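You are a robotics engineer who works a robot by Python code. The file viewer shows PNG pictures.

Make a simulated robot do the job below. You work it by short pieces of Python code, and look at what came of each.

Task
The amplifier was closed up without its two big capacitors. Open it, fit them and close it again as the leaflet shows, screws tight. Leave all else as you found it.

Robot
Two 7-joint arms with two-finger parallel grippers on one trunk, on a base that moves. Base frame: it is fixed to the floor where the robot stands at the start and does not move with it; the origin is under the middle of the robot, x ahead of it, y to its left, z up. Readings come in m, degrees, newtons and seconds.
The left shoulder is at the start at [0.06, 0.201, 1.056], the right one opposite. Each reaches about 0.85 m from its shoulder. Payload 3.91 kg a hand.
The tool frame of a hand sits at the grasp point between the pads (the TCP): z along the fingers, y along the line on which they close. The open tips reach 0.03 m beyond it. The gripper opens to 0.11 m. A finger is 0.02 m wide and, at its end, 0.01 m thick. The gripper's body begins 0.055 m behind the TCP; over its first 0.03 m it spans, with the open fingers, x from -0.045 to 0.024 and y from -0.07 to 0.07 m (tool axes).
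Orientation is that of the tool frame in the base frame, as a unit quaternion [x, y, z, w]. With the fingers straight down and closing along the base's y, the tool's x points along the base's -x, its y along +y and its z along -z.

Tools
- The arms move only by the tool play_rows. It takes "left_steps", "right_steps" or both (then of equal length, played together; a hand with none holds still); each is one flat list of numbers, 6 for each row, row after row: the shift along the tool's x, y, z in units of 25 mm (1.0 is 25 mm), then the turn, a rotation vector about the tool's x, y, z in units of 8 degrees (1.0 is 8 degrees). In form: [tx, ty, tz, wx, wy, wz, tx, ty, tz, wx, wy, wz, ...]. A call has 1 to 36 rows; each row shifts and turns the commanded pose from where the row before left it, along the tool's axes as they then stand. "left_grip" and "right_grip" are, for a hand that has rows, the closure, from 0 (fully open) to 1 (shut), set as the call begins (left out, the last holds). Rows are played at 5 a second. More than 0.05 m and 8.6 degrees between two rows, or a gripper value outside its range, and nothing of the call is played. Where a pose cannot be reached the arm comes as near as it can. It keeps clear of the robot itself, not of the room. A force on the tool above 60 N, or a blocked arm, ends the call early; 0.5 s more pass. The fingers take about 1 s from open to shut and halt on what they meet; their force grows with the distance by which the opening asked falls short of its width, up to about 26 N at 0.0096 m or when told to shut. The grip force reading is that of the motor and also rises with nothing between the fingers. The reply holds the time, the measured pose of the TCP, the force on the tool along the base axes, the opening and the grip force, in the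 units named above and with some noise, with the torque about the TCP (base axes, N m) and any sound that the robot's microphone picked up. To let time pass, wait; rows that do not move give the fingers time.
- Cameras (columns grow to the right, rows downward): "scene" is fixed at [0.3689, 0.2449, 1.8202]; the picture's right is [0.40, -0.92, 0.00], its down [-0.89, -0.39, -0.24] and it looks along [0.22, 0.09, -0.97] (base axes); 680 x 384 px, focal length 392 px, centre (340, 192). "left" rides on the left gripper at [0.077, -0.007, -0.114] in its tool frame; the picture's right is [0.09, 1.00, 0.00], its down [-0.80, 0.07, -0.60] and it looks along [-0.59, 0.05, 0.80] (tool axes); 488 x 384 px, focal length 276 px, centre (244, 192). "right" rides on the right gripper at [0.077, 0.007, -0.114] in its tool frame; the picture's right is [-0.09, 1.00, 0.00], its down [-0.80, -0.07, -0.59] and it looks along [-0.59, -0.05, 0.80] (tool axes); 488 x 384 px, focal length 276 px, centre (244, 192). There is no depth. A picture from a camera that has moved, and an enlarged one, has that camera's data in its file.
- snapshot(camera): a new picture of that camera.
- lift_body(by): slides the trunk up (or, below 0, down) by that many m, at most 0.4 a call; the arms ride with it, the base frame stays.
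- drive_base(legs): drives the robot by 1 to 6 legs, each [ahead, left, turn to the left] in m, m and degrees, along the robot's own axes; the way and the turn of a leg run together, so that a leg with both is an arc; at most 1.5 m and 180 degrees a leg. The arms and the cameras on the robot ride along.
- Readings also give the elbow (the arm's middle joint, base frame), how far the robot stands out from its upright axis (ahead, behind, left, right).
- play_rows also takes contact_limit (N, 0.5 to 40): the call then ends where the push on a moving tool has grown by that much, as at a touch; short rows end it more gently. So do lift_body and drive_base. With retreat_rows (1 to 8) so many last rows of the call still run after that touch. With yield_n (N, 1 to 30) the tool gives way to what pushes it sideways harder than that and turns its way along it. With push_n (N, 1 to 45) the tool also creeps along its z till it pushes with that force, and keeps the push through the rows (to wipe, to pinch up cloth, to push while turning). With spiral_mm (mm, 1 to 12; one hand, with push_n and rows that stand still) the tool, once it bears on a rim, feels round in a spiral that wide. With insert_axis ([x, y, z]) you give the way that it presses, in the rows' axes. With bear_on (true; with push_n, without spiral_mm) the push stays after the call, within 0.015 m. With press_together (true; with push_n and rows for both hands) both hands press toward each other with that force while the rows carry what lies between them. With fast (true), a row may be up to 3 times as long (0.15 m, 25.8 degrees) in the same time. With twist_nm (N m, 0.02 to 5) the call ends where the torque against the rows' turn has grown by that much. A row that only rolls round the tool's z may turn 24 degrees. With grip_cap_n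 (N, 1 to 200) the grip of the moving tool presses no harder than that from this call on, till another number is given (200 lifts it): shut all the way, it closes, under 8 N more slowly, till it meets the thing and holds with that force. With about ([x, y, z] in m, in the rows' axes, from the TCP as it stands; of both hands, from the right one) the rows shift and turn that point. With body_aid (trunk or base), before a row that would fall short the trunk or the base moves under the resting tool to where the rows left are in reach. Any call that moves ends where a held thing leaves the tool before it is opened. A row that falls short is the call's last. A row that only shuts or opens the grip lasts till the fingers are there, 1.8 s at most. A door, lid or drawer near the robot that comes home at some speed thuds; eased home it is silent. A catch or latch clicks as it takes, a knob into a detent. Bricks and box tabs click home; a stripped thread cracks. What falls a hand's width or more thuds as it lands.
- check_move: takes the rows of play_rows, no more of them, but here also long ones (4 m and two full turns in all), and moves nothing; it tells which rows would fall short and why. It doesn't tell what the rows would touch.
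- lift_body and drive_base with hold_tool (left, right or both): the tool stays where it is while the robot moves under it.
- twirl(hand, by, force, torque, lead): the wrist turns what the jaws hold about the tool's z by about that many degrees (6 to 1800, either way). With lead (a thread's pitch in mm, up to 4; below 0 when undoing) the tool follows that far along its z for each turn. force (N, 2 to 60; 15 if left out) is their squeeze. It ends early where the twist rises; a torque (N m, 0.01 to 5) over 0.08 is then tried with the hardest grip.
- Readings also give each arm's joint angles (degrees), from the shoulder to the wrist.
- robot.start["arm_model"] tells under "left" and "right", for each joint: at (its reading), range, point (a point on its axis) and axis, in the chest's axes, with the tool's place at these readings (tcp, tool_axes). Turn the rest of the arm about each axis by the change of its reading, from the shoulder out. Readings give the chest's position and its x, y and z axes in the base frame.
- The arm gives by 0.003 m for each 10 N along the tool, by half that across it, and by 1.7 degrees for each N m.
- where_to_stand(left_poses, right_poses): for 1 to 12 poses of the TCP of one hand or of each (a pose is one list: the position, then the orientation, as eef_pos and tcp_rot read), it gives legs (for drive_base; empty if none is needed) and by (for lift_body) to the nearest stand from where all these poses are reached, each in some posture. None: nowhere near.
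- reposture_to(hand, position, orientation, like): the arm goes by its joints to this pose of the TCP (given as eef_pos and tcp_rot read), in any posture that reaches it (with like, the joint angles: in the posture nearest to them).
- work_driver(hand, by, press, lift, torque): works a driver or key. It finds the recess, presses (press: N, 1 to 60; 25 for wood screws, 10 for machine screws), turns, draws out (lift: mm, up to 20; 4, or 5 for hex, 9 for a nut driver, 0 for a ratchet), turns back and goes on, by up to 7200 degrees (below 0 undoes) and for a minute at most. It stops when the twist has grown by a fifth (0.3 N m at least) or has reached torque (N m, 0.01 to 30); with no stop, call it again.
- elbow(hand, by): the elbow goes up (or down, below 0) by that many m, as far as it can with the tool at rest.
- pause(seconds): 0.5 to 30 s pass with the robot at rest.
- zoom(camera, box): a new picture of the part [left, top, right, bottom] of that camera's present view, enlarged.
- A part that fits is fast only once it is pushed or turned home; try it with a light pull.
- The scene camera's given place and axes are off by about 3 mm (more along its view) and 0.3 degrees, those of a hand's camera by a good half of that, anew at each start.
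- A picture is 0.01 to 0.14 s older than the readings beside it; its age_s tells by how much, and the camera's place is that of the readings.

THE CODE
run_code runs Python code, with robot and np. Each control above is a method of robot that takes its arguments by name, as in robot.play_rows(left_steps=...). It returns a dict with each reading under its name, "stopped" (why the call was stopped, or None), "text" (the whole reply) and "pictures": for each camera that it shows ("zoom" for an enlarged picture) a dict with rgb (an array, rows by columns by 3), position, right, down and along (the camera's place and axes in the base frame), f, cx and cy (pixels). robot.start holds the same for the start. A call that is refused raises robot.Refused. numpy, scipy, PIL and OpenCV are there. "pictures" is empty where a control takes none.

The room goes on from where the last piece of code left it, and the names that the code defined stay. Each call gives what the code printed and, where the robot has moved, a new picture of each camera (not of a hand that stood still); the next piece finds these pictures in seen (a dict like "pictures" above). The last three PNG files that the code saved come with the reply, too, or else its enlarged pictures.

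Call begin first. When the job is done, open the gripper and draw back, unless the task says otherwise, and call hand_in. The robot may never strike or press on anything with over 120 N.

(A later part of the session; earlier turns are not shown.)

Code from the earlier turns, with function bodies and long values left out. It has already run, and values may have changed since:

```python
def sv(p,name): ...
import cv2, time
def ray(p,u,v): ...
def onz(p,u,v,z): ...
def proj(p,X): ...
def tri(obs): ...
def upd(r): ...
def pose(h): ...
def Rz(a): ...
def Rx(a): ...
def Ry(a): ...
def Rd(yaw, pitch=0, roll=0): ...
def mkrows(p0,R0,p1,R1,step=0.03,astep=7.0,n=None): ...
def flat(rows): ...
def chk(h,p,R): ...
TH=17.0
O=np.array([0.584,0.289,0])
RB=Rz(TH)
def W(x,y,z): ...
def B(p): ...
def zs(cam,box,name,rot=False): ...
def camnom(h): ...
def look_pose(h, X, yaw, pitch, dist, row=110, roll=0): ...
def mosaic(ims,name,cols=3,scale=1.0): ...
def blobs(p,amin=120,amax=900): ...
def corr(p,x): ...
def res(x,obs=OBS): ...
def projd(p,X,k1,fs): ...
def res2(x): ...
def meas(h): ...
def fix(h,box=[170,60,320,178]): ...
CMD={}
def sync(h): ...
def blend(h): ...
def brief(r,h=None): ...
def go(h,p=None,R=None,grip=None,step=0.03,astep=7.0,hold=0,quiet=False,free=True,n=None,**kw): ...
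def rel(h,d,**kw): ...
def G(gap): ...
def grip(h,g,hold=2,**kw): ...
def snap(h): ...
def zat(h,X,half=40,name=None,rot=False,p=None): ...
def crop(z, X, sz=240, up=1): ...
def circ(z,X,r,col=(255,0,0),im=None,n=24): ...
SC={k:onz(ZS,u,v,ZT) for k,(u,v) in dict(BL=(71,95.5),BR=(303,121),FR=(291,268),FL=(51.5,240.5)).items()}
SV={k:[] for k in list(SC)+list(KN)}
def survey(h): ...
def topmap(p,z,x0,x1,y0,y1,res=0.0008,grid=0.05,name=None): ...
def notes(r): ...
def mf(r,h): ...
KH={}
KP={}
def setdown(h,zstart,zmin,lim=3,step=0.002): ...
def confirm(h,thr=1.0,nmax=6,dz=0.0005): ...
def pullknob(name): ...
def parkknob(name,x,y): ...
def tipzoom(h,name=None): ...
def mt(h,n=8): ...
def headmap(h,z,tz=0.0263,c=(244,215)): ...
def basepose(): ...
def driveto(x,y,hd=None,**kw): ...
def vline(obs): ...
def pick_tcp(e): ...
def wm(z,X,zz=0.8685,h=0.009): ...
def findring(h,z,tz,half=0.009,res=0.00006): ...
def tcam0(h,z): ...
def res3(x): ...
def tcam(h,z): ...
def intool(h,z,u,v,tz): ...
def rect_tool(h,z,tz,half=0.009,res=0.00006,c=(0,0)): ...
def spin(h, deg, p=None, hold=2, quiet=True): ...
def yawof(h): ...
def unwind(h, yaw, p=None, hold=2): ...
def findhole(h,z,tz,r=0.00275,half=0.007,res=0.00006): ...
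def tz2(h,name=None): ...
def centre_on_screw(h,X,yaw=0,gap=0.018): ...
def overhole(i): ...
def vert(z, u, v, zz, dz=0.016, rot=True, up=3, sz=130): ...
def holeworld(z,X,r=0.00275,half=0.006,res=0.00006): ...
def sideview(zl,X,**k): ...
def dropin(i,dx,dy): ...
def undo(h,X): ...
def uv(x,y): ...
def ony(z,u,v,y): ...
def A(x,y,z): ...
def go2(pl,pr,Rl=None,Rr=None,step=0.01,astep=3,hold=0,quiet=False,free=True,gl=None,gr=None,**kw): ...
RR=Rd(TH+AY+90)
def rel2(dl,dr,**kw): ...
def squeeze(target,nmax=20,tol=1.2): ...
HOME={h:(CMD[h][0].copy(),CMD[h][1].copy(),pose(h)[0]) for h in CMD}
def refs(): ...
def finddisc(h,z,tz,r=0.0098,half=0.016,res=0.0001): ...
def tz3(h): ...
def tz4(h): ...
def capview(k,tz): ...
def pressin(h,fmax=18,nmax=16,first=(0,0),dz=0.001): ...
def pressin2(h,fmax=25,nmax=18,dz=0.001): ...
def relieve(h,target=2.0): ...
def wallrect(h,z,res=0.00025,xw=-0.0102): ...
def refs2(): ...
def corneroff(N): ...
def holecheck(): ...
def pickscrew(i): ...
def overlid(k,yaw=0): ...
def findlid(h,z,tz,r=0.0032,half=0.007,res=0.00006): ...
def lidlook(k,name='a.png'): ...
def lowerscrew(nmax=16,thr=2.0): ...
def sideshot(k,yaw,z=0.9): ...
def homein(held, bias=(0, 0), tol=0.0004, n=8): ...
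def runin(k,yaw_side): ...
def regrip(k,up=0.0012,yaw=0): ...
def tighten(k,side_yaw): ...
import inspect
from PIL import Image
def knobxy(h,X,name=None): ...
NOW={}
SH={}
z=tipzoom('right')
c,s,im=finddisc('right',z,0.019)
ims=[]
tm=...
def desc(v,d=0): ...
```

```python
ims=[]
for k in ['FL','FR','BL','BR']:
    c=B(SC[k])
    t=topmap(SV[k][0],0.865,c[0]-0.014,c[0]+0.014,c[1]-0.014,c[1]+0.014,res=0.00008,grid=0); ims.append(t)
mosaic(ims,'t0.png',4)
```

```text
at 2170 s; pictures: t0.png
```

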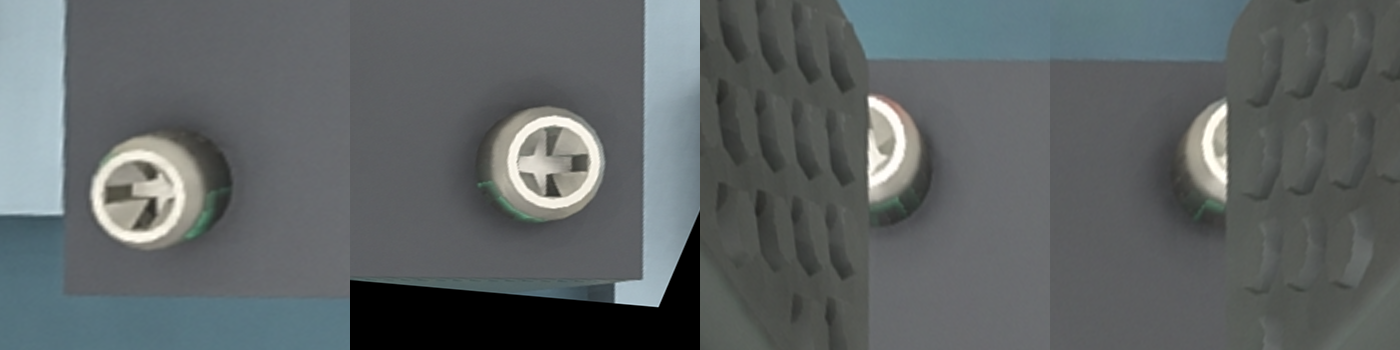

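```python
def cornerview(k,h='right',zt=0.935,dx=0.055):
    b=B(SC[k])
    go(h,W(b[0]+dx,b[1],zt),Rd(TH),step=0.02,hold=3,quiet=True)
    z=zat(h,W(b[0],b[1],0.866),30)
    half=0.014; res=0.00006
    t1=topmap(z,0.8687,b[0]-half,b[0]+half,b[1]-half,b[1]+half,res=res,grid=0)
    g=cv2.cvtColor(t1,cv2.COLOR_RGB2GRAY).astype(np.float32)
    n=int(0.0045/res); yy,xx=np.mgrid[-n:n+1,-n:n+1]; rr=np.hypot(xx,yy)*res
    a=((rr>0.00285)&(rr<0.00345)).astype(np.float32); bb=(((rr>0.0022)&(rr<0.0027))|((rr>0.0037)&(rr<0.0042))).astype(np.float32)
    s=cv2.filter2D(g,-1,a/a.sum()-bb/bb.sum()); i,j=np.unravel_index(s.argmax(),s.shape)
    c=np.array([b[0]+half-i*res,b[1]+half-j*res])
    t=topmap(z,0.865,c[0]-half,c[0]+half,c[1]-half,c[1]+half,res=res,grid=0).copy()
    m=int(round(half/res)); g=cv2.cvtColor(t,cv2.COLOR_RGB2GRAY).astype(float); tc=t.astype(float)
    sx=1 if k[0]=='F' else -1; sy=1 if k[1]=='R' else -1   # image direction of the edges
    def edge(pr):
        d=np.linalg.norm(np.diff(pr,axis=0),axis=1); lo=int(0.0065/res); hi=int(0.0115/res)
        kx=lo+d[lo:hi].argmax(); w=d[kx-2:kx+3]; return ((w*np.arange(kx-2,kx+3)).sum()/w.sum()+0.5)*res*1000
    pr=tc[:,m-40:m+40].mean(1); pr=pr[m:] if sx>0 else pr[:m+1][::-1]; ex=edge(pr)
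    pr=tc[m-40:m+40].mean(0); pr=pr[m:] if sy>0 else pr[:m+1][::-1]; ey=edge(pr)
    d9=int(0.009/res)
    cv2.line(t,(0,m+sx*d9),(60,m+sx*d9),(255,0,0),1); cv2.line(t,(m-30,m+sx*d9),(m+30,m+sx*d9),(255,0,0),1); cv2.line(t,(m+sy*d9,m-30),(m+sy*d9,m+30),(255,0,0),1)
    cv2.circle(t,(m,m),int(0.0045/res),(255,0,0),1)
    off=np.array([(9-ex)*sx,(9-ey)*sy])
    print(k,'screw',np.round(c*1000,1),'edge dist x %.2f y %.2f'%(ex,ey),'lid offset',np.round(off,2))
    return t,c,off
CV={k:cornerview(k) for k in ['FR','BR','BL','FL']}
mosaic([CV[k][0] for k in ['BL','BR','FL','FR']],'t0.png',2)
```

```text
FR screw [ -70.4 -101.1] edge dist x 10.20 y 9.68 lid offset [-1.2  -0.68]
BR screw [  51.8 -102.4] edge dist x 7.64 y 10.06 lid offset [-1.36 -1.06]
BL screw [53.6 89.6] edge dist x 8.43 y 7.71 lid offset [-0.57 -1.29]
FL screw [-69.   91.6] edge dist x 9.35 y 8.15 lid offset [-0.35 -0.85]
at 2179 s; pictures: scene, right, t0.png
```

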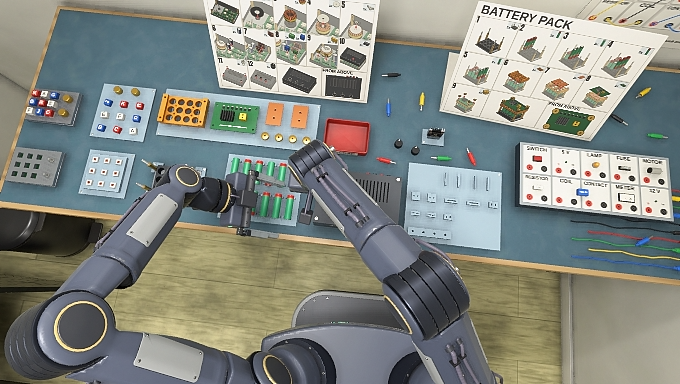

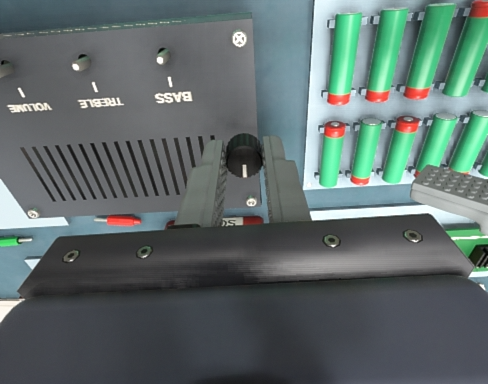

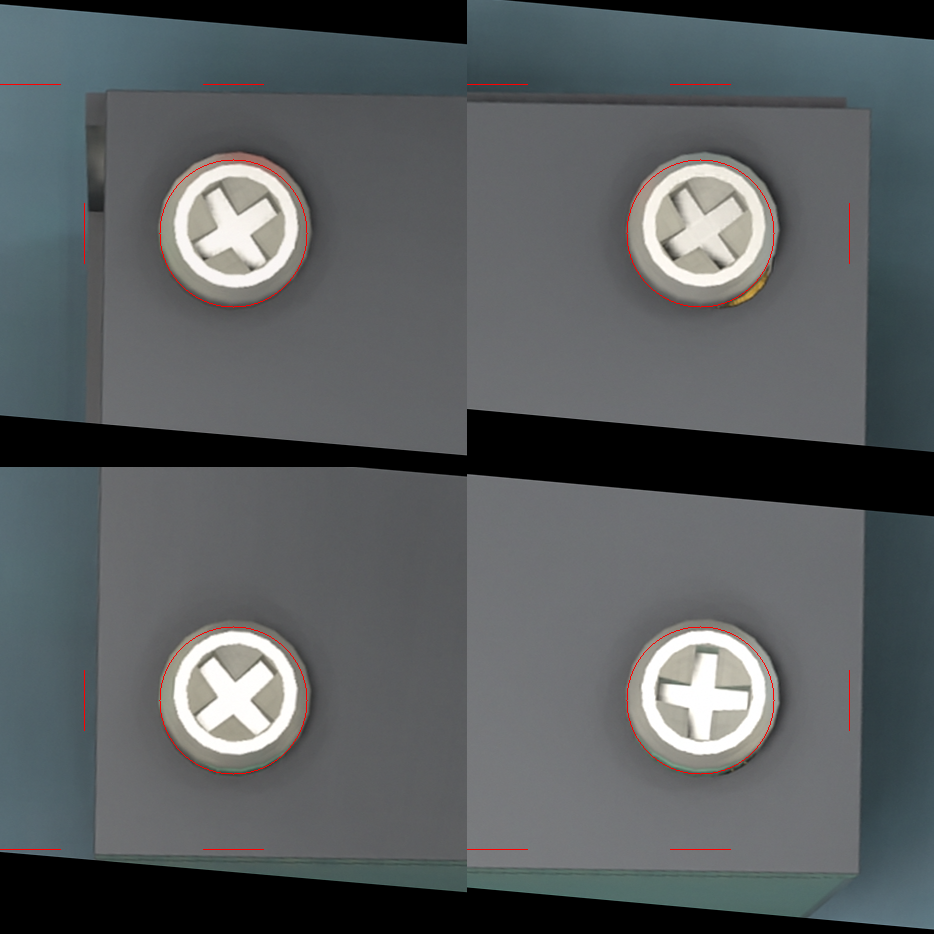

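```python
r=go('right',W(-0.01,0.05,0.95),quiet=True)
r=go('right',W(0.088,-0.172,0.95),step=0.02,quiet=True)
r=go('right',W(0.088,-0.172,0.87),step=0.012,quiet=True,hold=1)
r=setdown('right',0.848,0.835,step=0.0015)
r=go('right',hold=4,free=False,quiet=True); print(mf(r,'right'))
```

```text
right B [  87.5 -172.5  842.1] z [-0.002 -0.002 -1.   ] yaw 0.2 F [-0.1 -0.7 -0.5] T [-0.02  0.02 -0.02] gap 0.021 gf 26.1 t 2188.1 STOP stopped in row 7 (right hand): the force on the tool changed by as much as was asked; the commanded pose now lies on the row's line, as far along as the tool got
[ 0.0797 -0.1498  0.02  ]
at 2189 s; pictures: scene, right
```

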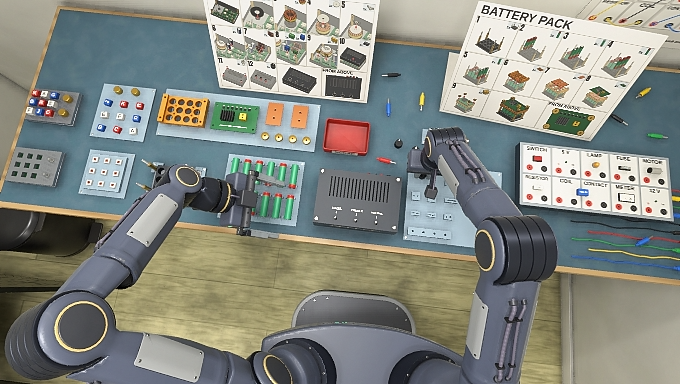

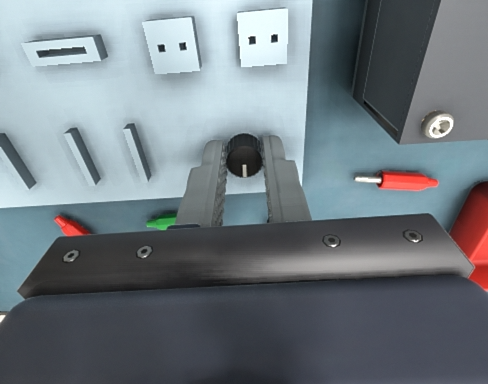

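```python
ok=confirm('right')
if ok:
    KP['vol']=(CMD['right'][0].copy(),CMD['right'][1].copy(),pose('right')[0])
    grip('right',G(0.034),hold=4)
    rel('right',(0,0,0.03),step=0.01,quiet=True)
    zk=zat('right',W(0.088,-0.172,0.82),45,'k.png')
    rel('right',(0,0,0.08),quiet=True)
    go('right',W(-0.008,-0.16,0.95),Rd(TH),quiet=True)
    go('right',W(-0.008,-0.16,0.95),RR,grip=G(0.09),hold=2)
    print(np.round(B(HOME['right'][0])*1000,1),np.round(B(HOME['left'][0])*1000,1))
    z=zat('right',W(-0.008,-0.111,0.83),110,'wall.png')
```

```text
confirm 0 [  87.9 -171.8  841.6] [  87.5 -172.7  841.9] [0.0989 0.5972 1.21  ]
right B [  86.6 -171.1  841.5] z [-0.002 -0.002 -1.   ] yaw 0.2 F [-0.8 -0.4 -0.4] T [-0.01 -0.04 -0.02] gap 0.0342 gf 0.1 t 2191.8 
right B [  -8.9 -159.3  950.8] z [-0.002 -0.004 -1.   ] yaw 89.1 F [-0.2 -0.  -0.9] T [ 0.04 -0.02 -0.02] gap 0.0897 gf 0.1 t 2198.3 
[ -15.4 -115.4  868. ] [-13.  104.9 867.9]
at 2198 s; pictures: scene, right, k.png, wall.png
```

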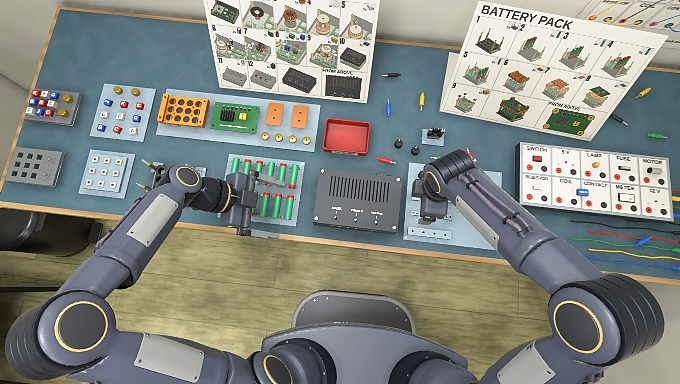

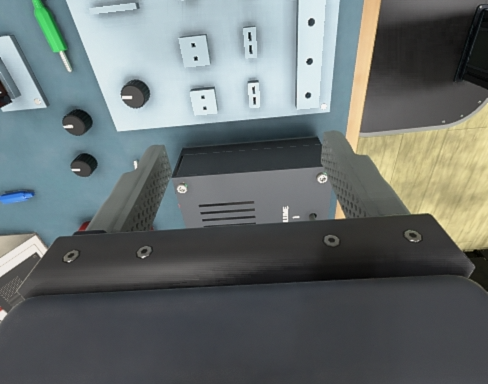

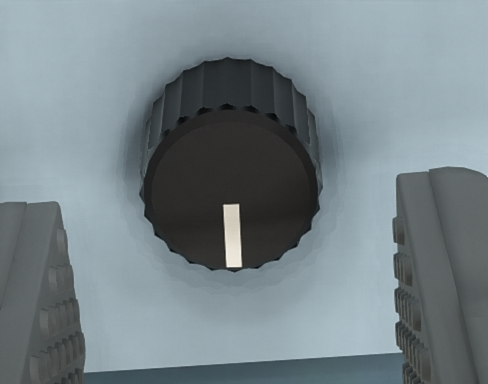

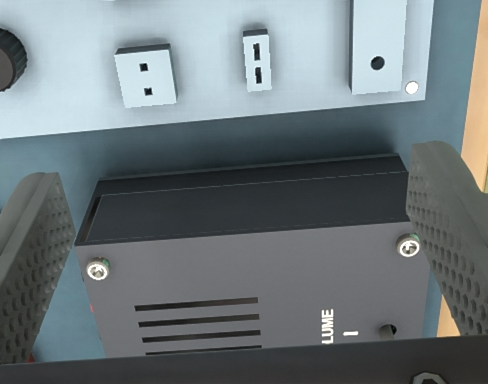

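```python
r=go('right',W(-0.008,-0.1265,0.91),RR,step=0.015,hold=2)
r=go('right',W(-0.008,-0.1265,0.846),RR,step=0.005,hold=2,contact_limit=3)
def wz(h): return robot.zoom(camera=h,box=[125,70,365,232])['pictures']['zoom']
za=wz('right')
r=go('right',hold=4,free=False,quiet=True); f0=mf(r,'right'); print(f0)
for i in range(12):
    r=rel('right',(0,0.0007,0),hold=4,free=False,quiet=True); f=mf(r,'right')
    print(np.round(B(CMD['right'][0])*1000,1),np.round(B(pose('right')[0])*1000,1),np.round(f,1))
    if -f[1]>4.0: break
zb=wz('right'); mosaic([za,zb],'t0.png',2)
```

```text
right B [  -6.5 -125.7  908.6] z [-0.002 -0.004 -1.   ] yaw 88.9 F [-0.4  0.3  0.3] T [-0.02  0.01  0.  ] gap 0.0897 gf 0.0 t 2199.6 
right B [  -7.3 -127.6  846. ] z [-0.002 -0.004 -1.   ] yaw 88.9 F [-0.9 -0.1  0.1] T [-0.04 -0.02  0.01] gap 0.0897 gf 0.1 t 2202.8 
[0.1241 0.098  0.12  ]
[  -7.9 -126.   846. ] [  -8.4 -125.3  845.8] [ 0.3 -0.  -0. ]
[  -7.9 -125.3  846. ] [  -8.5 -125.3  845.7] [ 0.3 -0.   0.2]
[  -7.9 -124.6  846. ] [  -9.5 -124.4  846.1] [-0.3 -0.  -0.2]
[  -7.9 -123.9  846. ] [  -8.5 -124.5  846.1] [0.2 0.1 0.2]
[  -7.9 -123.2  846. ] [  -8.6 -123.9  846.5] [-0.  -0.2 -0.2]
[  -7.9 -122.5  846. ] [  -8.5 -124.   847.6] [ 0.4 -1.  -0.7]
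[  -7.9 -121.8  846. ] [  -8.5 -123.9  847.6] [ 0.7 -3.6 -0.7]
[  -7.9 -121.1  846. ] [  -8.5 -123.9  847.6] [ 0.2 -3.5 -0.4]
[  -7.9 -120.4  846. ] [  -8.5 -123.9  847.6] [ 0.7 -5.5 -0.7]
at 2214 s; pictures: scene, right, t0.png
```

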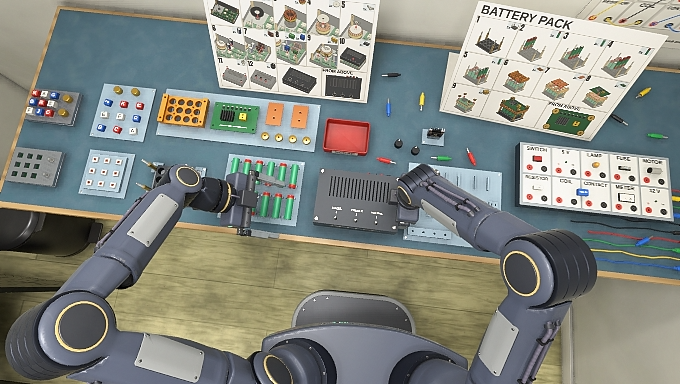

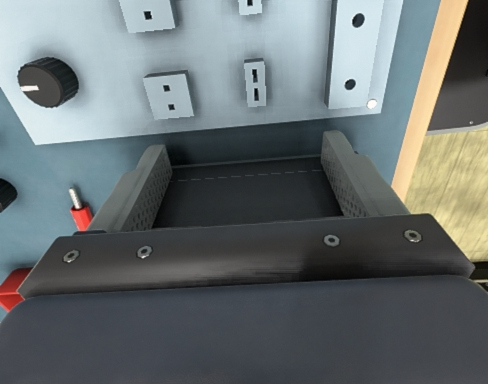

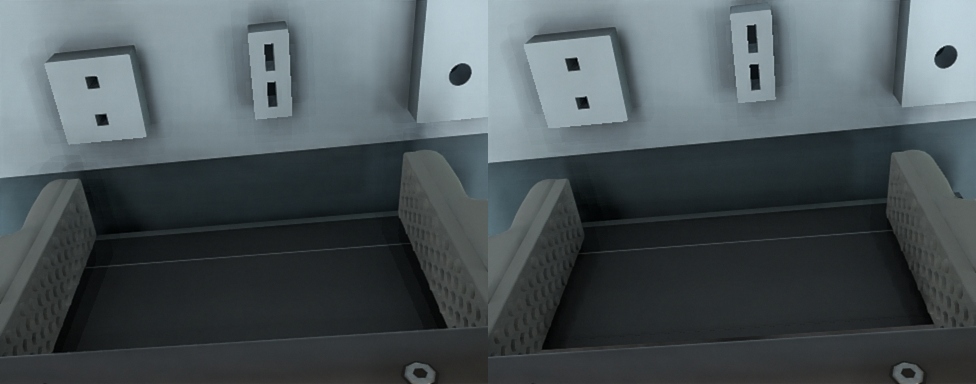

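```python
r=rel('right',(0,-0.007,0),step=0.003,hold=2,free=False)
r=go('right',W(-0.008,-0.128,0.90),step=0.01,quiet=True)
r=go('right',W(-0.008,-0.16,0.90),step=0.01,hold=2,quiet=True)
z=zat('right',W(-0.008,-0.111,0.83),130)
def wallmap(z,yw,x0=-0.095,x1=0.08,res=0.00025):
    xs=np.arange(x1,x0,-res); zs_=np.arange(0.875,0.79,-res)
    Z,X=np.meshgrid(zs_,xs,indexing='ij'); Y=yw-0.0107*(X+0.008)
    P=O+np.stack([X,Y,Z],-1)@RB.T
    d=P-np.array(z['position']); a=d@np.array(z['along'])
    u=z['cx']+z['f']*(d@np.array(z['right']))/a-0.5; v=z['cy']+z['f']*(d@np.array(z['down']))/a-0.5
    im=cv2.remap(np.asarray(z['rgb']).astype(np.uint8),u.astype(np.float32),v.astype(np.float32),cv2.INTER_CUBIC)
    im=(255*(im/255.)**0.6).astype(np.uint8)
    for zz in np.arange(0.80,0.875,0.01):
        i=int(round((0.875-zz)/res)); cv2.line(im,(330,i),(350,i),(255,255,0),1); cv2.putText(im,'%d'%round(zz*1000),(352,i+4),0,0.35,(255,255,0),1)
    return im
Image.fromarray(wallmap(z,-0.1116)).save('wall.png')
r=go('right',W(-0.03,-0.15,0.95),Rd(TH),step=0.02,hold=2,grip=G(0.018))
zl=zat('left',W(-0.03,-0.15,0.96),45,'l.png',rot=True)
```

```text
right B [  -7.8 -126.5  845.6] z [-0.002 -0.004 -1.   ] yaw 88.9 F [0.1 0.2 0.3] T [-0.01  0.03  0.  ] gap 0.0898 gf 0.1 t 2215.1 
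right B [ -29.9 -150.   952. ] z [ 0.  0. -1.] yaw -0.2 F [0.8 0.2 0.1] T [-0.01  0.   -0.01] gap 0.0185 gf 0.0 t 2221.2
at 2221 s; pictures: scene, right, wall.png, l.png
```

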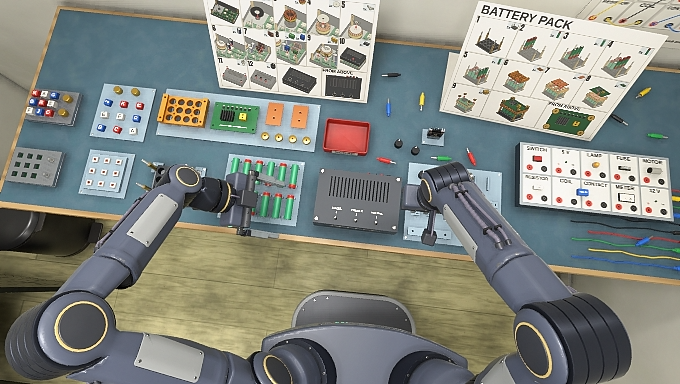

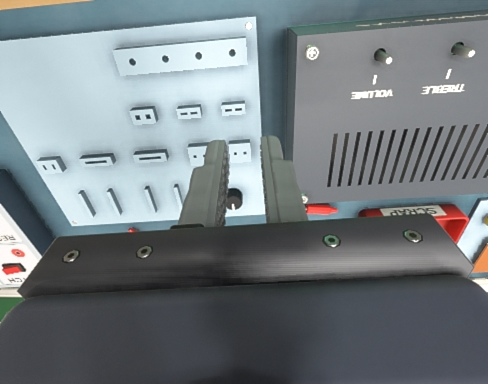

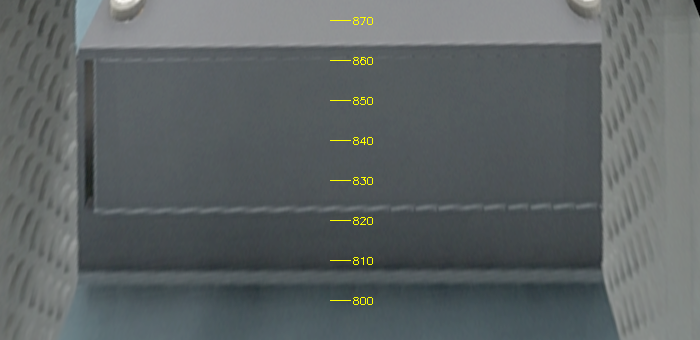

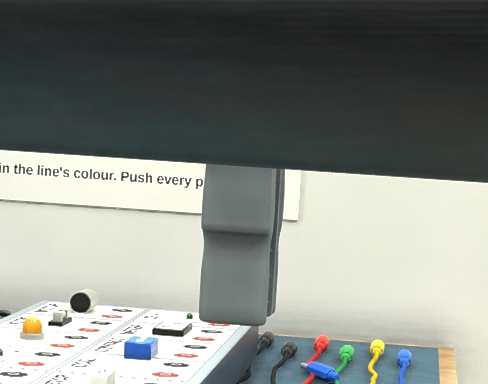

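```python
for k in CV: SC[k]=W(CV[k][1][0],CV[k][1][1],0.869)
r=go('left',W(-0.07,0.29,0.97),Rd(TH-88,45),quiet=True)
def ease(k,by=-200):
    X=SC[k]
    go('right',[X[0],X[1],0.935],Rd(TH),grip=G(0.018),quiet=True)
    a=regrip(k,0.0)
    r=upd(robot.twirl(hand='right',by=by,force=60,torque=0.3,lead=-0.2)); brief(r,'right'); notes(r); sync('right')
    print([l for l in r['text'].split('\n') if 'roll' in l or 'twirl' in l])
    if r['right_finger_gap']<0.012: grip('right',G(0.018),hold=3,quiet=True)
    rel('right',(0,0,0.006),free=False,quiet=True)
    unwind('right',0,[*SC[k][:2],0.902])
    a1=findring('right',tipzoom('right'),0.0263+0.006)[2]
    rel('right',(0,0,0.033),quiet=True)
    return [a,a1]
E1=ease('FR'); E2=ease('BR')
mosaic(E1+E2,'t0.png',4)
```

```text
right B [ -70.4 -100.2  894.6] z [ 0.  0. -1.] yaw -0.1 F [ 0.1  0.1 -0.3] T [-0.05 -0.02  0.01] gap 0.0185 gf 0.0 t 2228.2 STOP stopped in row 8 (right hand): the force on the tool changed by as much as was asked; the commanded pose now lies on the row's line, as far along as the tool got
down [-0.2 -0.5] 132
right B [ -69.1 -101.   895.4] z [-0.004 -0.002 -1.   ] yaw -159.7 F [-0.2 -0.4  0.2] T [ 0.04 -0.    0.02] gap 0.0153 gf 0.1 t 2238.8 
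   | fingers rolled: -200.0
   | strokes: 2
['fingers rolled: -200.0']
right B [  52.1 -102.2  894.2] z [ 0.     0.002 -1.   ] yaw -0.1 F [-0.4 -1.3  0.1] T [ 0.03  0.01 -0.02] gap 0.0185 gf 0.1 t 2253.4 STOP stopped in row 7 (right hand): the force on the tool changed by as much as was asked; the commanded pose now lies on the row's line, as far along as the tool got
down [ 0.28 -0.92] 52
down [ 0.28 -0.08] 54
right B [  51.3 -103.5  896.5] z [ 0.002  0.004 -1.   ] yaw -160.2 F [ 0.1 -0.2  0.1] T [0.01 0.01 0.  ] gap 0.0154 gf 0.1 t 2264.0 
   | fingers rolled: -200.0
   | strokes: 2
['fingers rolled: -200.0']
at 2272 s; pictures: scene, right, left, t0.png
```

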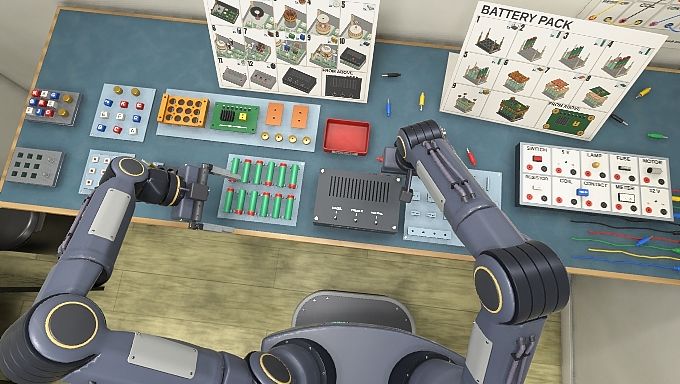

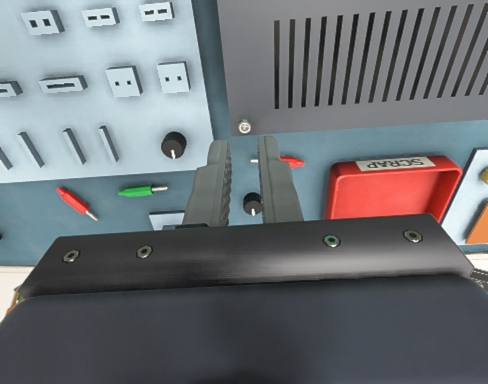

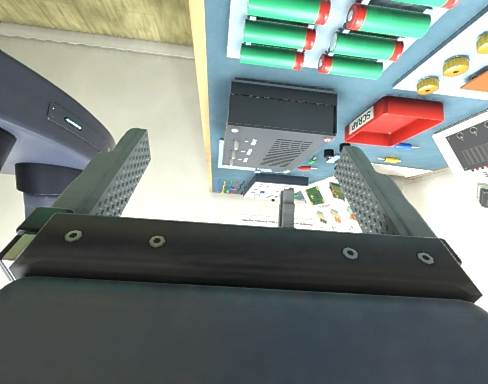

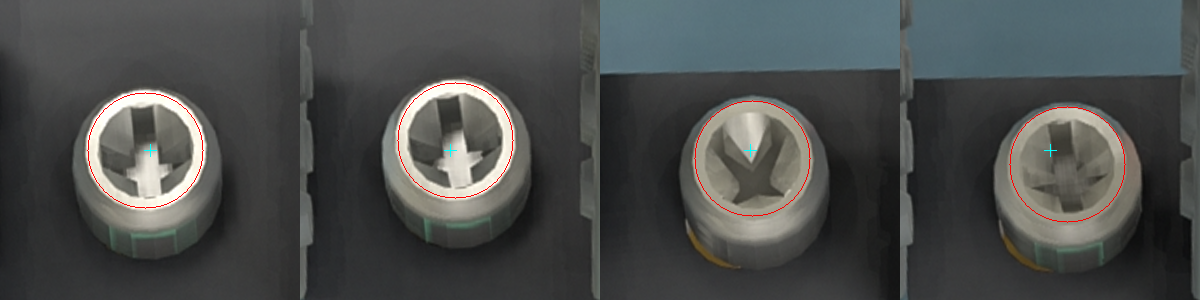

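```python
E3=ease('BL'); E4=ease('FL')
mosaic(E3+E4,'t0.png',4)
```

```text
right B [ 54.4  89.3 894.5] z [-0.004 -0.001 -1.   ] yaw 0.1 F [-0.6 -0.8  0.5] T [-0.02  0.01  0.02] gap 0.0186 gf 0.1 t 2278.5 STOP stopped in row 7 (right hand): the force on the tool changed by as much as was asked; the commanded pose now lies on the row's line, as far along as the tool got
down [-0.62 -0.02] 57
down [-0.56  0.04] 57
right B [ 55.   90.6 895.5] z [-0.004 -0.002 -1.   ] yaw -160.2 F [ 0.6 -0.6 -0.5] T [-0.03  0.01  0.01] gap 0.0144 gf 0.1 t 2289.4 
   | fingers rolled: -200.0
   | strokes: 2
['fingers rolled: -200.0']
right B [-70.   91.2 895.7] z [ 0.     0.002 -1.   ] yaw 0.2 F [ 0.1 -0.   0.1] T [ 0.01  0.01 -0.01] gap 0.0184 gf 0.1 t 2303.6 STOP stopped in row 8 (right hand): the force on the tool changed by as much as was asked; the commanded pose now lies on the row's line, as far along as the tool got
down [-0.62 -0.32] 113
down [-0.56 -0.38] 121
down [-0.62 -0.38] 108
down [0.64 0.94] 113
right B [-67.4  91.  895.5] z [-0.006  0.006 -1.   ] yaw -159.8 F [ 0.9  0.6 -1. ] T [-0.02 -0.04 -0.02] gap 0.0151 gf 0.1 t 2316.6 
   | fingers rolled: -200.0
   | strokes: 2
['fingers rolled: -200.0']
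at 2326 s; pictures: scene, right, t0.png
```

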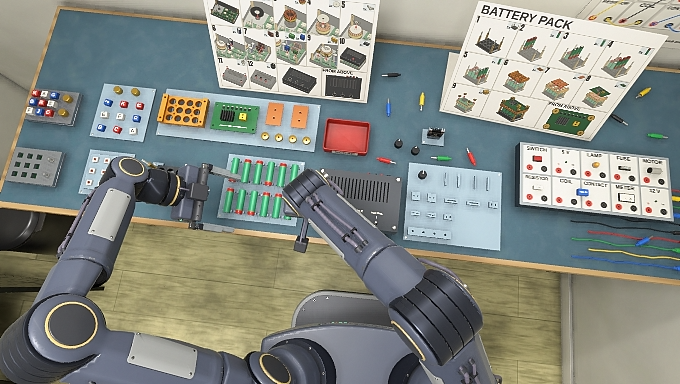

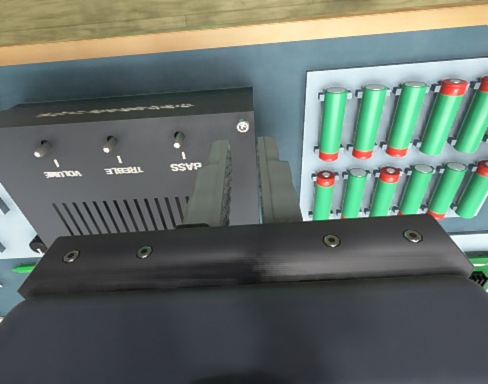

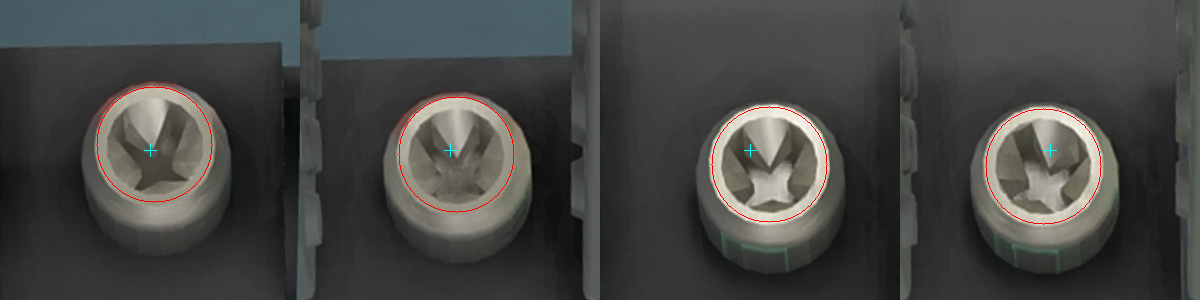

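```python
r=go('right',W(-0.008,-0.129,0.94),Rd(TH),quiet=True)
RP5=Rd(TH+89.35,5)
r=go('right',W(-0.008,-0.129,0.92),RP5,grip=G(0.09),hold=2)
r=go('left',W(-0.063,0.17,0.95),Rd(TH-90,45),quiet=True)
r=go('right',W(-0.008,-0.129,0.8475),RP5,step=0.005,hold=2,contact_limit=3)
za=wz('right')
for i in range(14):
    r=rel('right',(0,0.0007,0),hold=4,free=False,quiet=True); f=mf(r,'right')
    print(np.round(B(CMD['right'][0])*1000,1),np.round(B(pose('right')[0])*1000,1),np.round(f,1),np.round(RB.T@np.array(r['right_ft_torque']),2))
    if -f[1]>4.0: break
zb=wz('right'); mosaic([za,zb],'t0.png',2)
r=rel('right',(0,-0.007,0),step=0.003,hold=2,free=False,quiet=True)
r=go('right',W(-0.008,-0.129,0.93),step=0.01,quiet=True)
r=go('right',W(-0.008,-0.11,0.94),Rd(TH),quiet=True,grip=G(0.04))
CV2={k:cornerview(k) for k in ['FR','BR']}
mosaic([CV2[k][0] for k in ['BR','FR']],'t1.png',2)
```

```text
right B [  -8.8 -130.1  919.1] z [-0.     0.089 -0.996] yaw 89.3 F [-0.6 -0.1 -0.5] T [-0.01 -0.01 -0.02] gap 0.0902 gf 0.0 t 2330.9 
right B [  -6.6 -129.   846.4] z [ 0.001  0.09  -0.996] yaw 89.2 F [-0.2 -0.4  0. ] T [-0.05  0.01 -0.04] gap 0.0902 gf 0.0 t 2336.0 
[  -7.8 -128.3  847.3] [  -6.8 -128.6  846.8] [-0.  -0.   0.1] [-0.01 -0.01 -0.01]
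[  -7.8 -127.6  847.3] [  -8.5 -127.5  847.8] [ 0.2  0.  -0.2] [ 0.01 -0.01  0.  ]
[  -7.8 -126.9  847.3] [  -8.5 -127.5  847.8] [0.3 0.2 0.2] [ 0.   -0.02  0.  ]
[  -7.8 -126.2  847.3] [  -6.9 -125.6  846.8] [ 0.1  0.1 -0. ] [-0.01 -0.04  0.01]
[  -7.8 -125.5  847.3] [  -7.  -125.1  847.2] [ 0.  -0.  -0.1] [0.02 0.01 0.01]
[  -7.8 -124.8  847.3] [  -8.5 -125.   846.6] [-0.1 -0.   0.2] [ 0.04 -0.03  0.  ]
[  -7.8 -124.1  847.3] [  -9.4 -123.9  846.5] [ 0.2 -0.1 -0.4] [-0.03  0.04  0.  ]
[  -7.8 -123.4  847.3] [  -9.7 -125.4  846.1] [ 0.2 -0.2 -0. ] [-0.   -0.01 -0.02]
[  -7.8 -122.7  847.3] [  -7.9 -124.4  846.5] [-0.6 -1.5 -0.1] [ 0.02  0.02 -0.06]
[  -7.8 -122.   847.3] [  -7.9 -124.4  846.5] [ 0.8 -3.4 -0.3] [-0.1   0.02 -0.08]
[  -7.8 -121.3  847.3] [  -8.  -124.2  846.6] [ 0.3 -4.6 -0.5] [-0.1   0.04 -0.08]
FR screw [ -70.9 -101.1] edge dist x 10.12 y 9.30 lid offset [-1.12 -0.3 ]
BR screw [  51.8 -102. ] edge dist x 7.61 y 9.98 lid offset [-1.39 -0.98]
at 2358 s; pictures: scene, right, left, t0.png, t1.png
```

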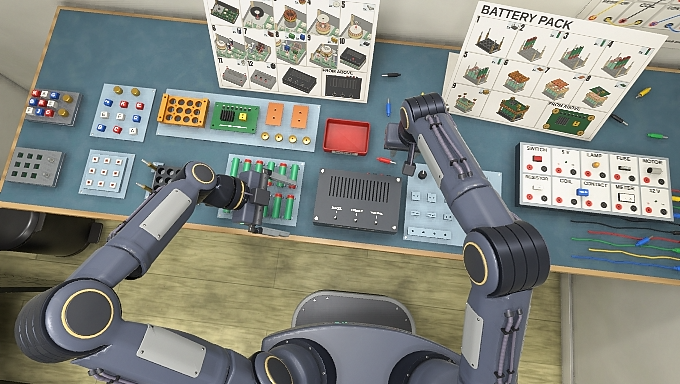

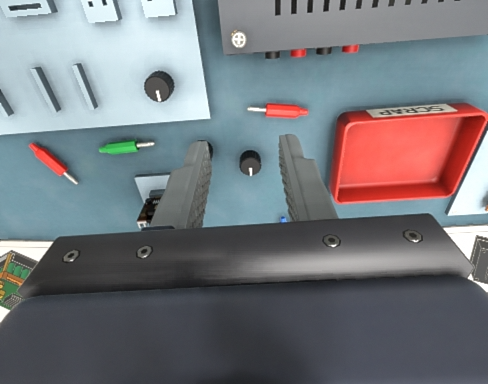

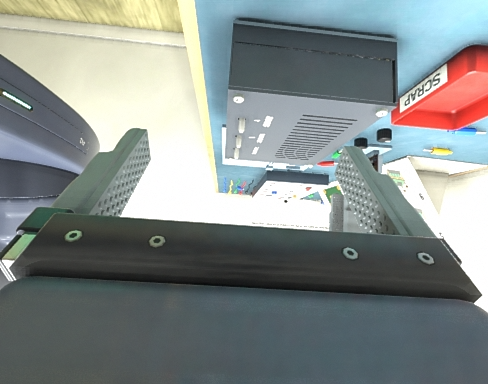

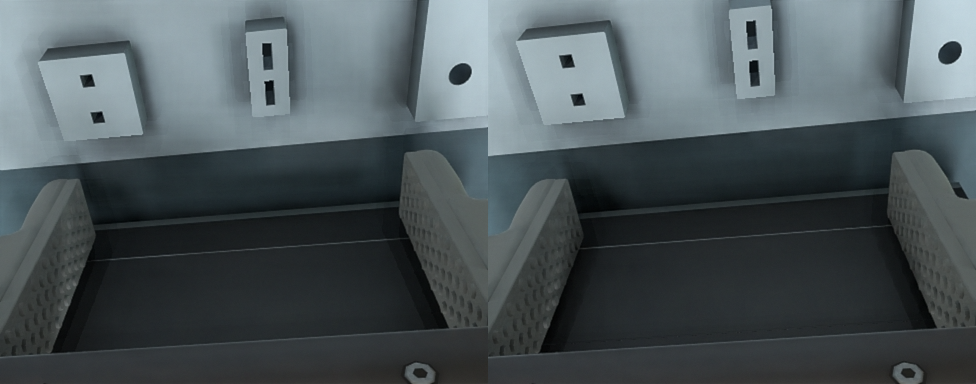

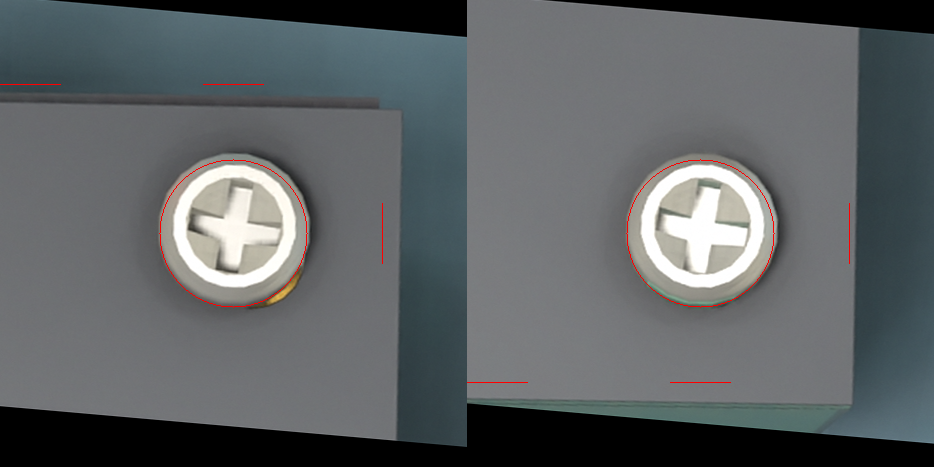

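```python
def sidecam(h,k,yaw,dist=0.16,el=8):
    X=np.array([*SC[k][:2],0.866])
    return X
ims=[]
for k in ['FL','BL','FR','BR']:
    zc=zat('left',SC[k],41); q=crop(zc,SC[k]-np.array([0,0,0.002]),110 if k[1]=='L' else 70,4 if k[1]=='L' else 6); ims.append(np.rot90(q['rgb'],2))
mosaic(ims,'t0.png',2)
```

```text
at 2358 s; pictures: t0.png
```

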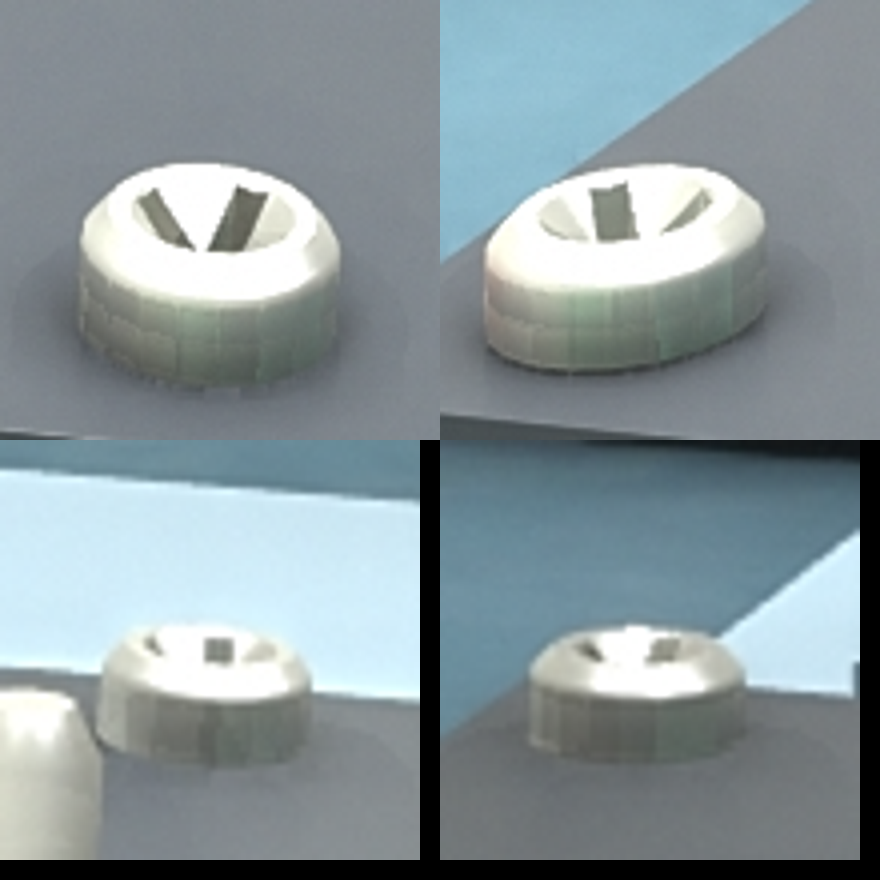

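```python
r=go('left',W(-0.07,0.29,0.97),Rd(TH-88,45),quiet=True)
E2=ease('BR'); E3=ease('BL')
mosaic(E2+E3,'t0.png',4)
CV3={k:cornerview(k) for k in ['BL','FL','FR','BR']}
mosaic([CV3[k][0] for k in ['BL','BR','FL','FR']],'t1.png',2)
```

```text
right B [  52.9 -103.2  895.2] z [-0.003 -0.006 -1.   ] yaw 0.0 F [-0.7  0.2 -0.3] T [ 0.    0.01 -0.02] gap 0.0179 gf 0.0 t 2364.8 STOP stopped in row 7 (right hand): the force on the tool changed by as much as was asked; the commanded pose now lies on the row's line, as far along as the tool got
down [0.7  0.46] 51
down [-0.26 -0.26] 57
right B [  53.3 -102.   896.4] z [-0.004 -0.002 -1.   ] yaw -160.1 F [-1.4  0.3  0. ] T [0.   0.01 0.01] gap 0.0147 gf 0.0 t 2375.4 
   | fingers rolled: -200.0
   | strokes: 2
['fingers rolled: -200.0']
right B [ 53.4  88.9 894. ] z [ 0.002 -0.    -1.   ] yaw 0.2 F [ 1.1 -0.6 -0.5] T [-0.05  0.01  0.02] gap 0.0186 gf 0.2 t 2390.3 STOP stopped in row 8 (right hand): the force on the tool changed by as much as was asked; the commanded pose now lies on the row's line, as far along as the tool got
down [-0.8   0.64] 61
down [ 0.34 -0.44] 53
right B [ 54.8  89.5 896.8] z [-0.008  0.004 -1.   ] yaw -160.2 F [-0.7  0.3  0.2] T [-0.01 -0.03  0.02] gap 0.0149 gf 0.0 t 2401.1 
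   | fingers rolled: -200.0
   | strokes: 2
['fingers rolled: -200.0']
BL screw [54.3 89. ] edge dist x 8.63 y 7.71 lid offset [-0.37 -1.29]
FL screw [-68.7  91.6] edge dist x 9.09 y 8.42 lid offset [-0.09 -0.58]
FR screw [ -70.5 -100.5] edge dist x 10.13 y 9.34 lid offset [-1.13 -0.34]
BR screw [  52.2 -102.1] edge dist x 7.61 y 10.00 lid offset [-1.39 -1.  ]
at 2419 s; pictures: scene, right, left, t0.png, t1.png
```

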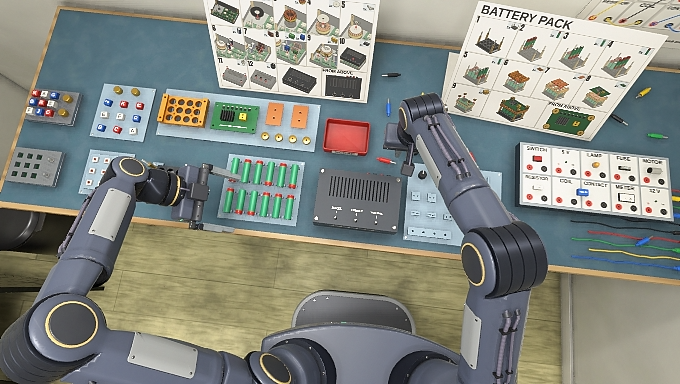

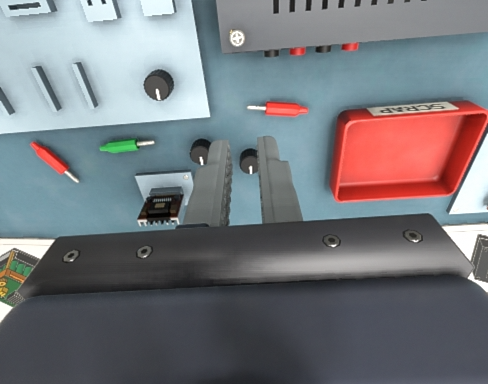

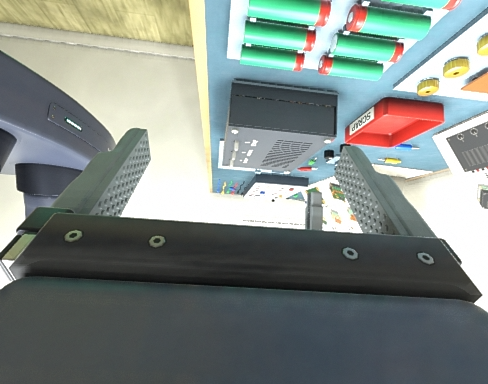

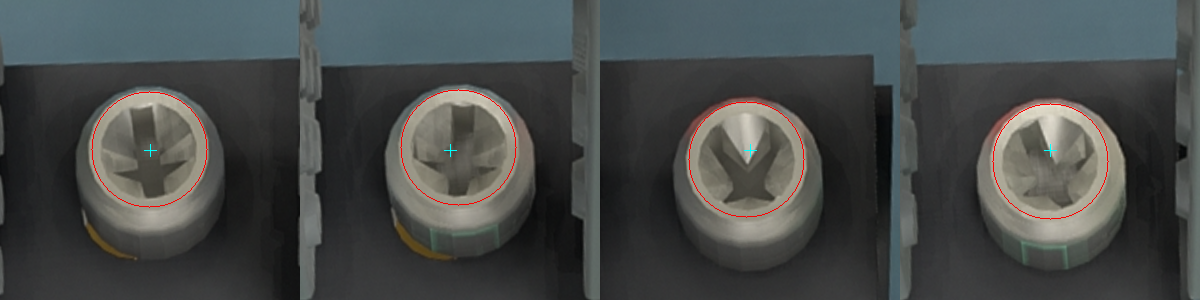

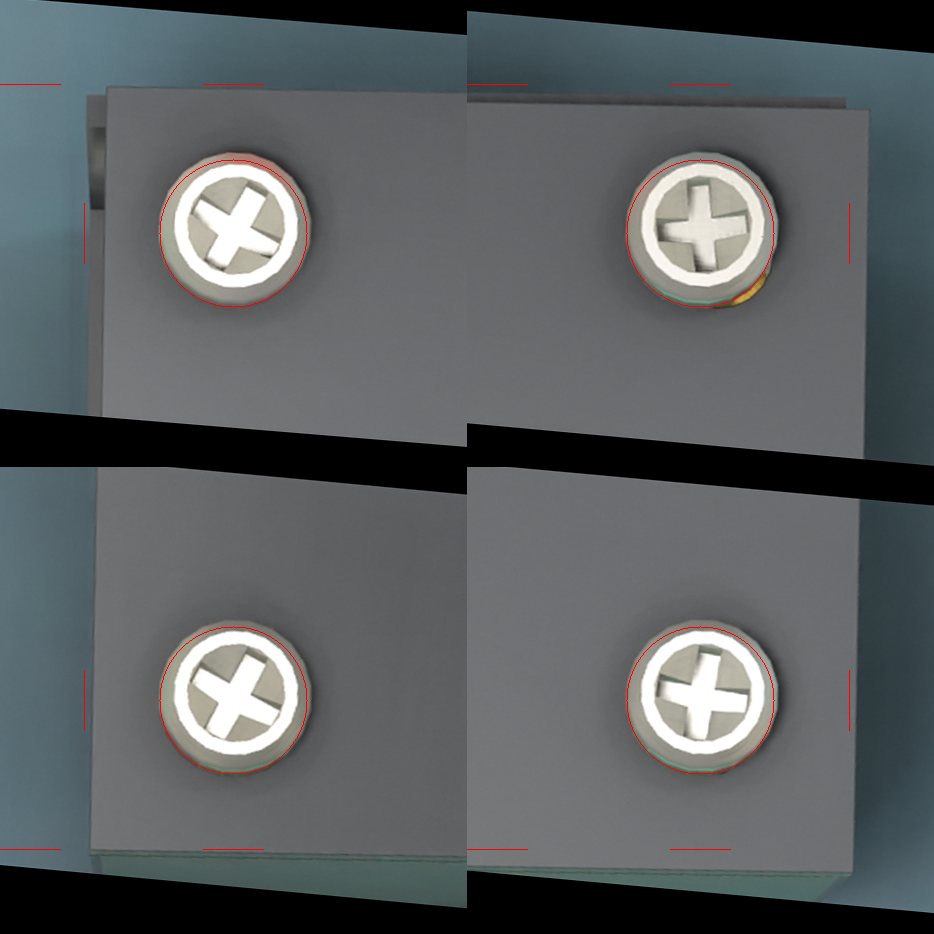

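```python
src=inspect.getsource(cornerview).replace("def cornerview(k,h='right',zt=0.935,dx=0.055):","def cornerview(k,h='right',zt=0.935,dx=0.055,move=True):").replace("    go(h,W(b[0]+dx","    if move: go(h,W(b[0]+dx").replace("(9-ex)","(8.86-ex)").replace("(9-ey)","(8.86-ey)")
exec(src)
r=go('right',W(0.035,-0.13,0.94),Rd(TH),quiet=True,grip=G(0.004))
RP3=Rd(TH+89.35,3)
r=go('right',W(0.035,-0.128,0.92),RP3,hold=2)
r=go('left',W(0.06,0.20,0.97),Rd(TH-40,20),quiet=True)
t,c,o=cornerview('BL','left'); Image.fromarray(t).save('t1.png')
r=go('right',W(0.035,-0.127,0.8495),RP3,step=0.005,hold=2,contact_limit=3)
for i in range(14):
    r=rel('right',(0,0.0005,0),hold=4,free=False,quiet=True); f=mf(r,'right')
    print(np.round(B(CMD['right'][0])*1000,1),np.round(B(pose('right')[0])*1000,1),np.round(f,1),end=' ')
    t,c,o=cornerview('BL','left',move=False)
    if -f[1]>4.0 or o[1]>-0.15: break
Image.fromarray(t).save('t2.png')
r=rel('right',(0,-0.007,0),step=0.003,hold=2,free=False,quiet=True)
r=go('right',W(0.035,-0.129,0.93),step=0.01,quiet=True)
```

```text
right B [  36.3 -128.1  918.5] z [ 0.002  0.048 -0.999] yaw 89.3 F [ 0.  -0.2  0. ] T [ 0.01 -0.02 -0.01] gap 0.0039 gf 0.0 t 2423.3 
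BL screw [55.6 90.5] edge dist x 10.74 y 7.68 lid offset [ 1.88 -1.18]
right B [  35.7 -127.7  849.2] z [-0.001  0.052 -0.999] yaw 89.4 F [ 0.1 -0.  -0.1] T [ 0.01  0.03 -0.03] gap 0.0039 gf 0.1 t 2432.3 
[  35.1 -126.6  849.5] [  35.7 -127.7  849.1] [-0.2 -0.2 -0.4] BL screw [55.1 89.8] edge dist x 8.71 y 7.70 lid offset [-0.15 -1.16]
[  35.1 -126.1  849.5] [  35.6 -125.4  848.2] [-0.1  0.1  0.2] BL screw [55.1 89.8] edge dist x 8.71 y 7.69 lid offset [-0.15 -1.17]
[  35.1 -125.6  849.5] [  35.6 -125.4  848.2] [0.1 0.1 0.1] BL screw [55.1 89.8] edge dist x 11.28 y 7.64 lid offset [ 2.42 -1.22]
[  35.1 -125.1  849.5] [  36.1 -124.9  849.8] [-0.   0.1 -0.1] BL screw [55.1 89.8] edge dist x 8.71 y 7.69 lid offset [-0.15 -1.17]
[  35.1 -124.6  849.5] [  35.8 -125.4  848.5] [ 0.2  0.2 -0.2] BL screw [55.1 89.8] edge dist x 8.71 y 7.70 lid offset [-0.15 -1.16]
[  35.1 -124.1  849.5] [  35.8 -125.4  848.6] [-0.1  0.1 -0. ] BL screw [55.1 89.8] edge dist x 8.71 y 7.69 lid offset [-0.15 -1.17]
[  35.1 -123.6  849.5] [  35.8 -125.4  848.6] [ 0.1  0.1 -0.6] BL screw [55.1 89.8] edge dist x 11.32 y 7.70 lid offset [ 2.46 -1.16]
[  35.1 -123.1  849.5] [  35.8 -124.5  849.9] [ 0.  -0.2 -0. ] BL screw [55.1 89.8] edge dist x 8.70 y 7.76 lid offset [-0.16 -1.1 ]
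[  35.1 -122.6  849.5] [  35.8 -124.5  849.9] [ 0.1 -0.4 -0.3] BL screw [55.1 89.8] edge dist x 8.70 y 7.70 lid offset [-0.16 -1.16]
[  35.1 -122.1  849.5] [  36.4 -122.9  848.9] [ 0.  -0.9 -0. ] BL screw [55.1 89.8] edge dist x 8.29 y 8.52 lid offset [-0.57 -0.34]
[  35.1 -121.6  849.5] [  36.1 -122.8  849.2] [ 0.2 -1.7 -0.4] BL screw [55.1 89.8] edge dist x 8.23 y 8.58 lid offset [-0.63 -0.28]
[  35.1 -121.1  849.5] [  36.1 -122.7  849.2] [ 0.1 -2.6 -0.4] BL screw [55.2 89.8] edge dist x 11.26 y 8.58 lid offset [ 2.4  -0.28]
[  35.1 -120.6  849.5] [  36.5 -122.6  849.3] [-1.3 -4.2  0.2] BL screw [55.1 89.8] edge dist x 8.28 y 8.64 lid offset [-0.58 -0.22]
at 2450 s; pictures: scene, right, left, t1.png, t2.png
```

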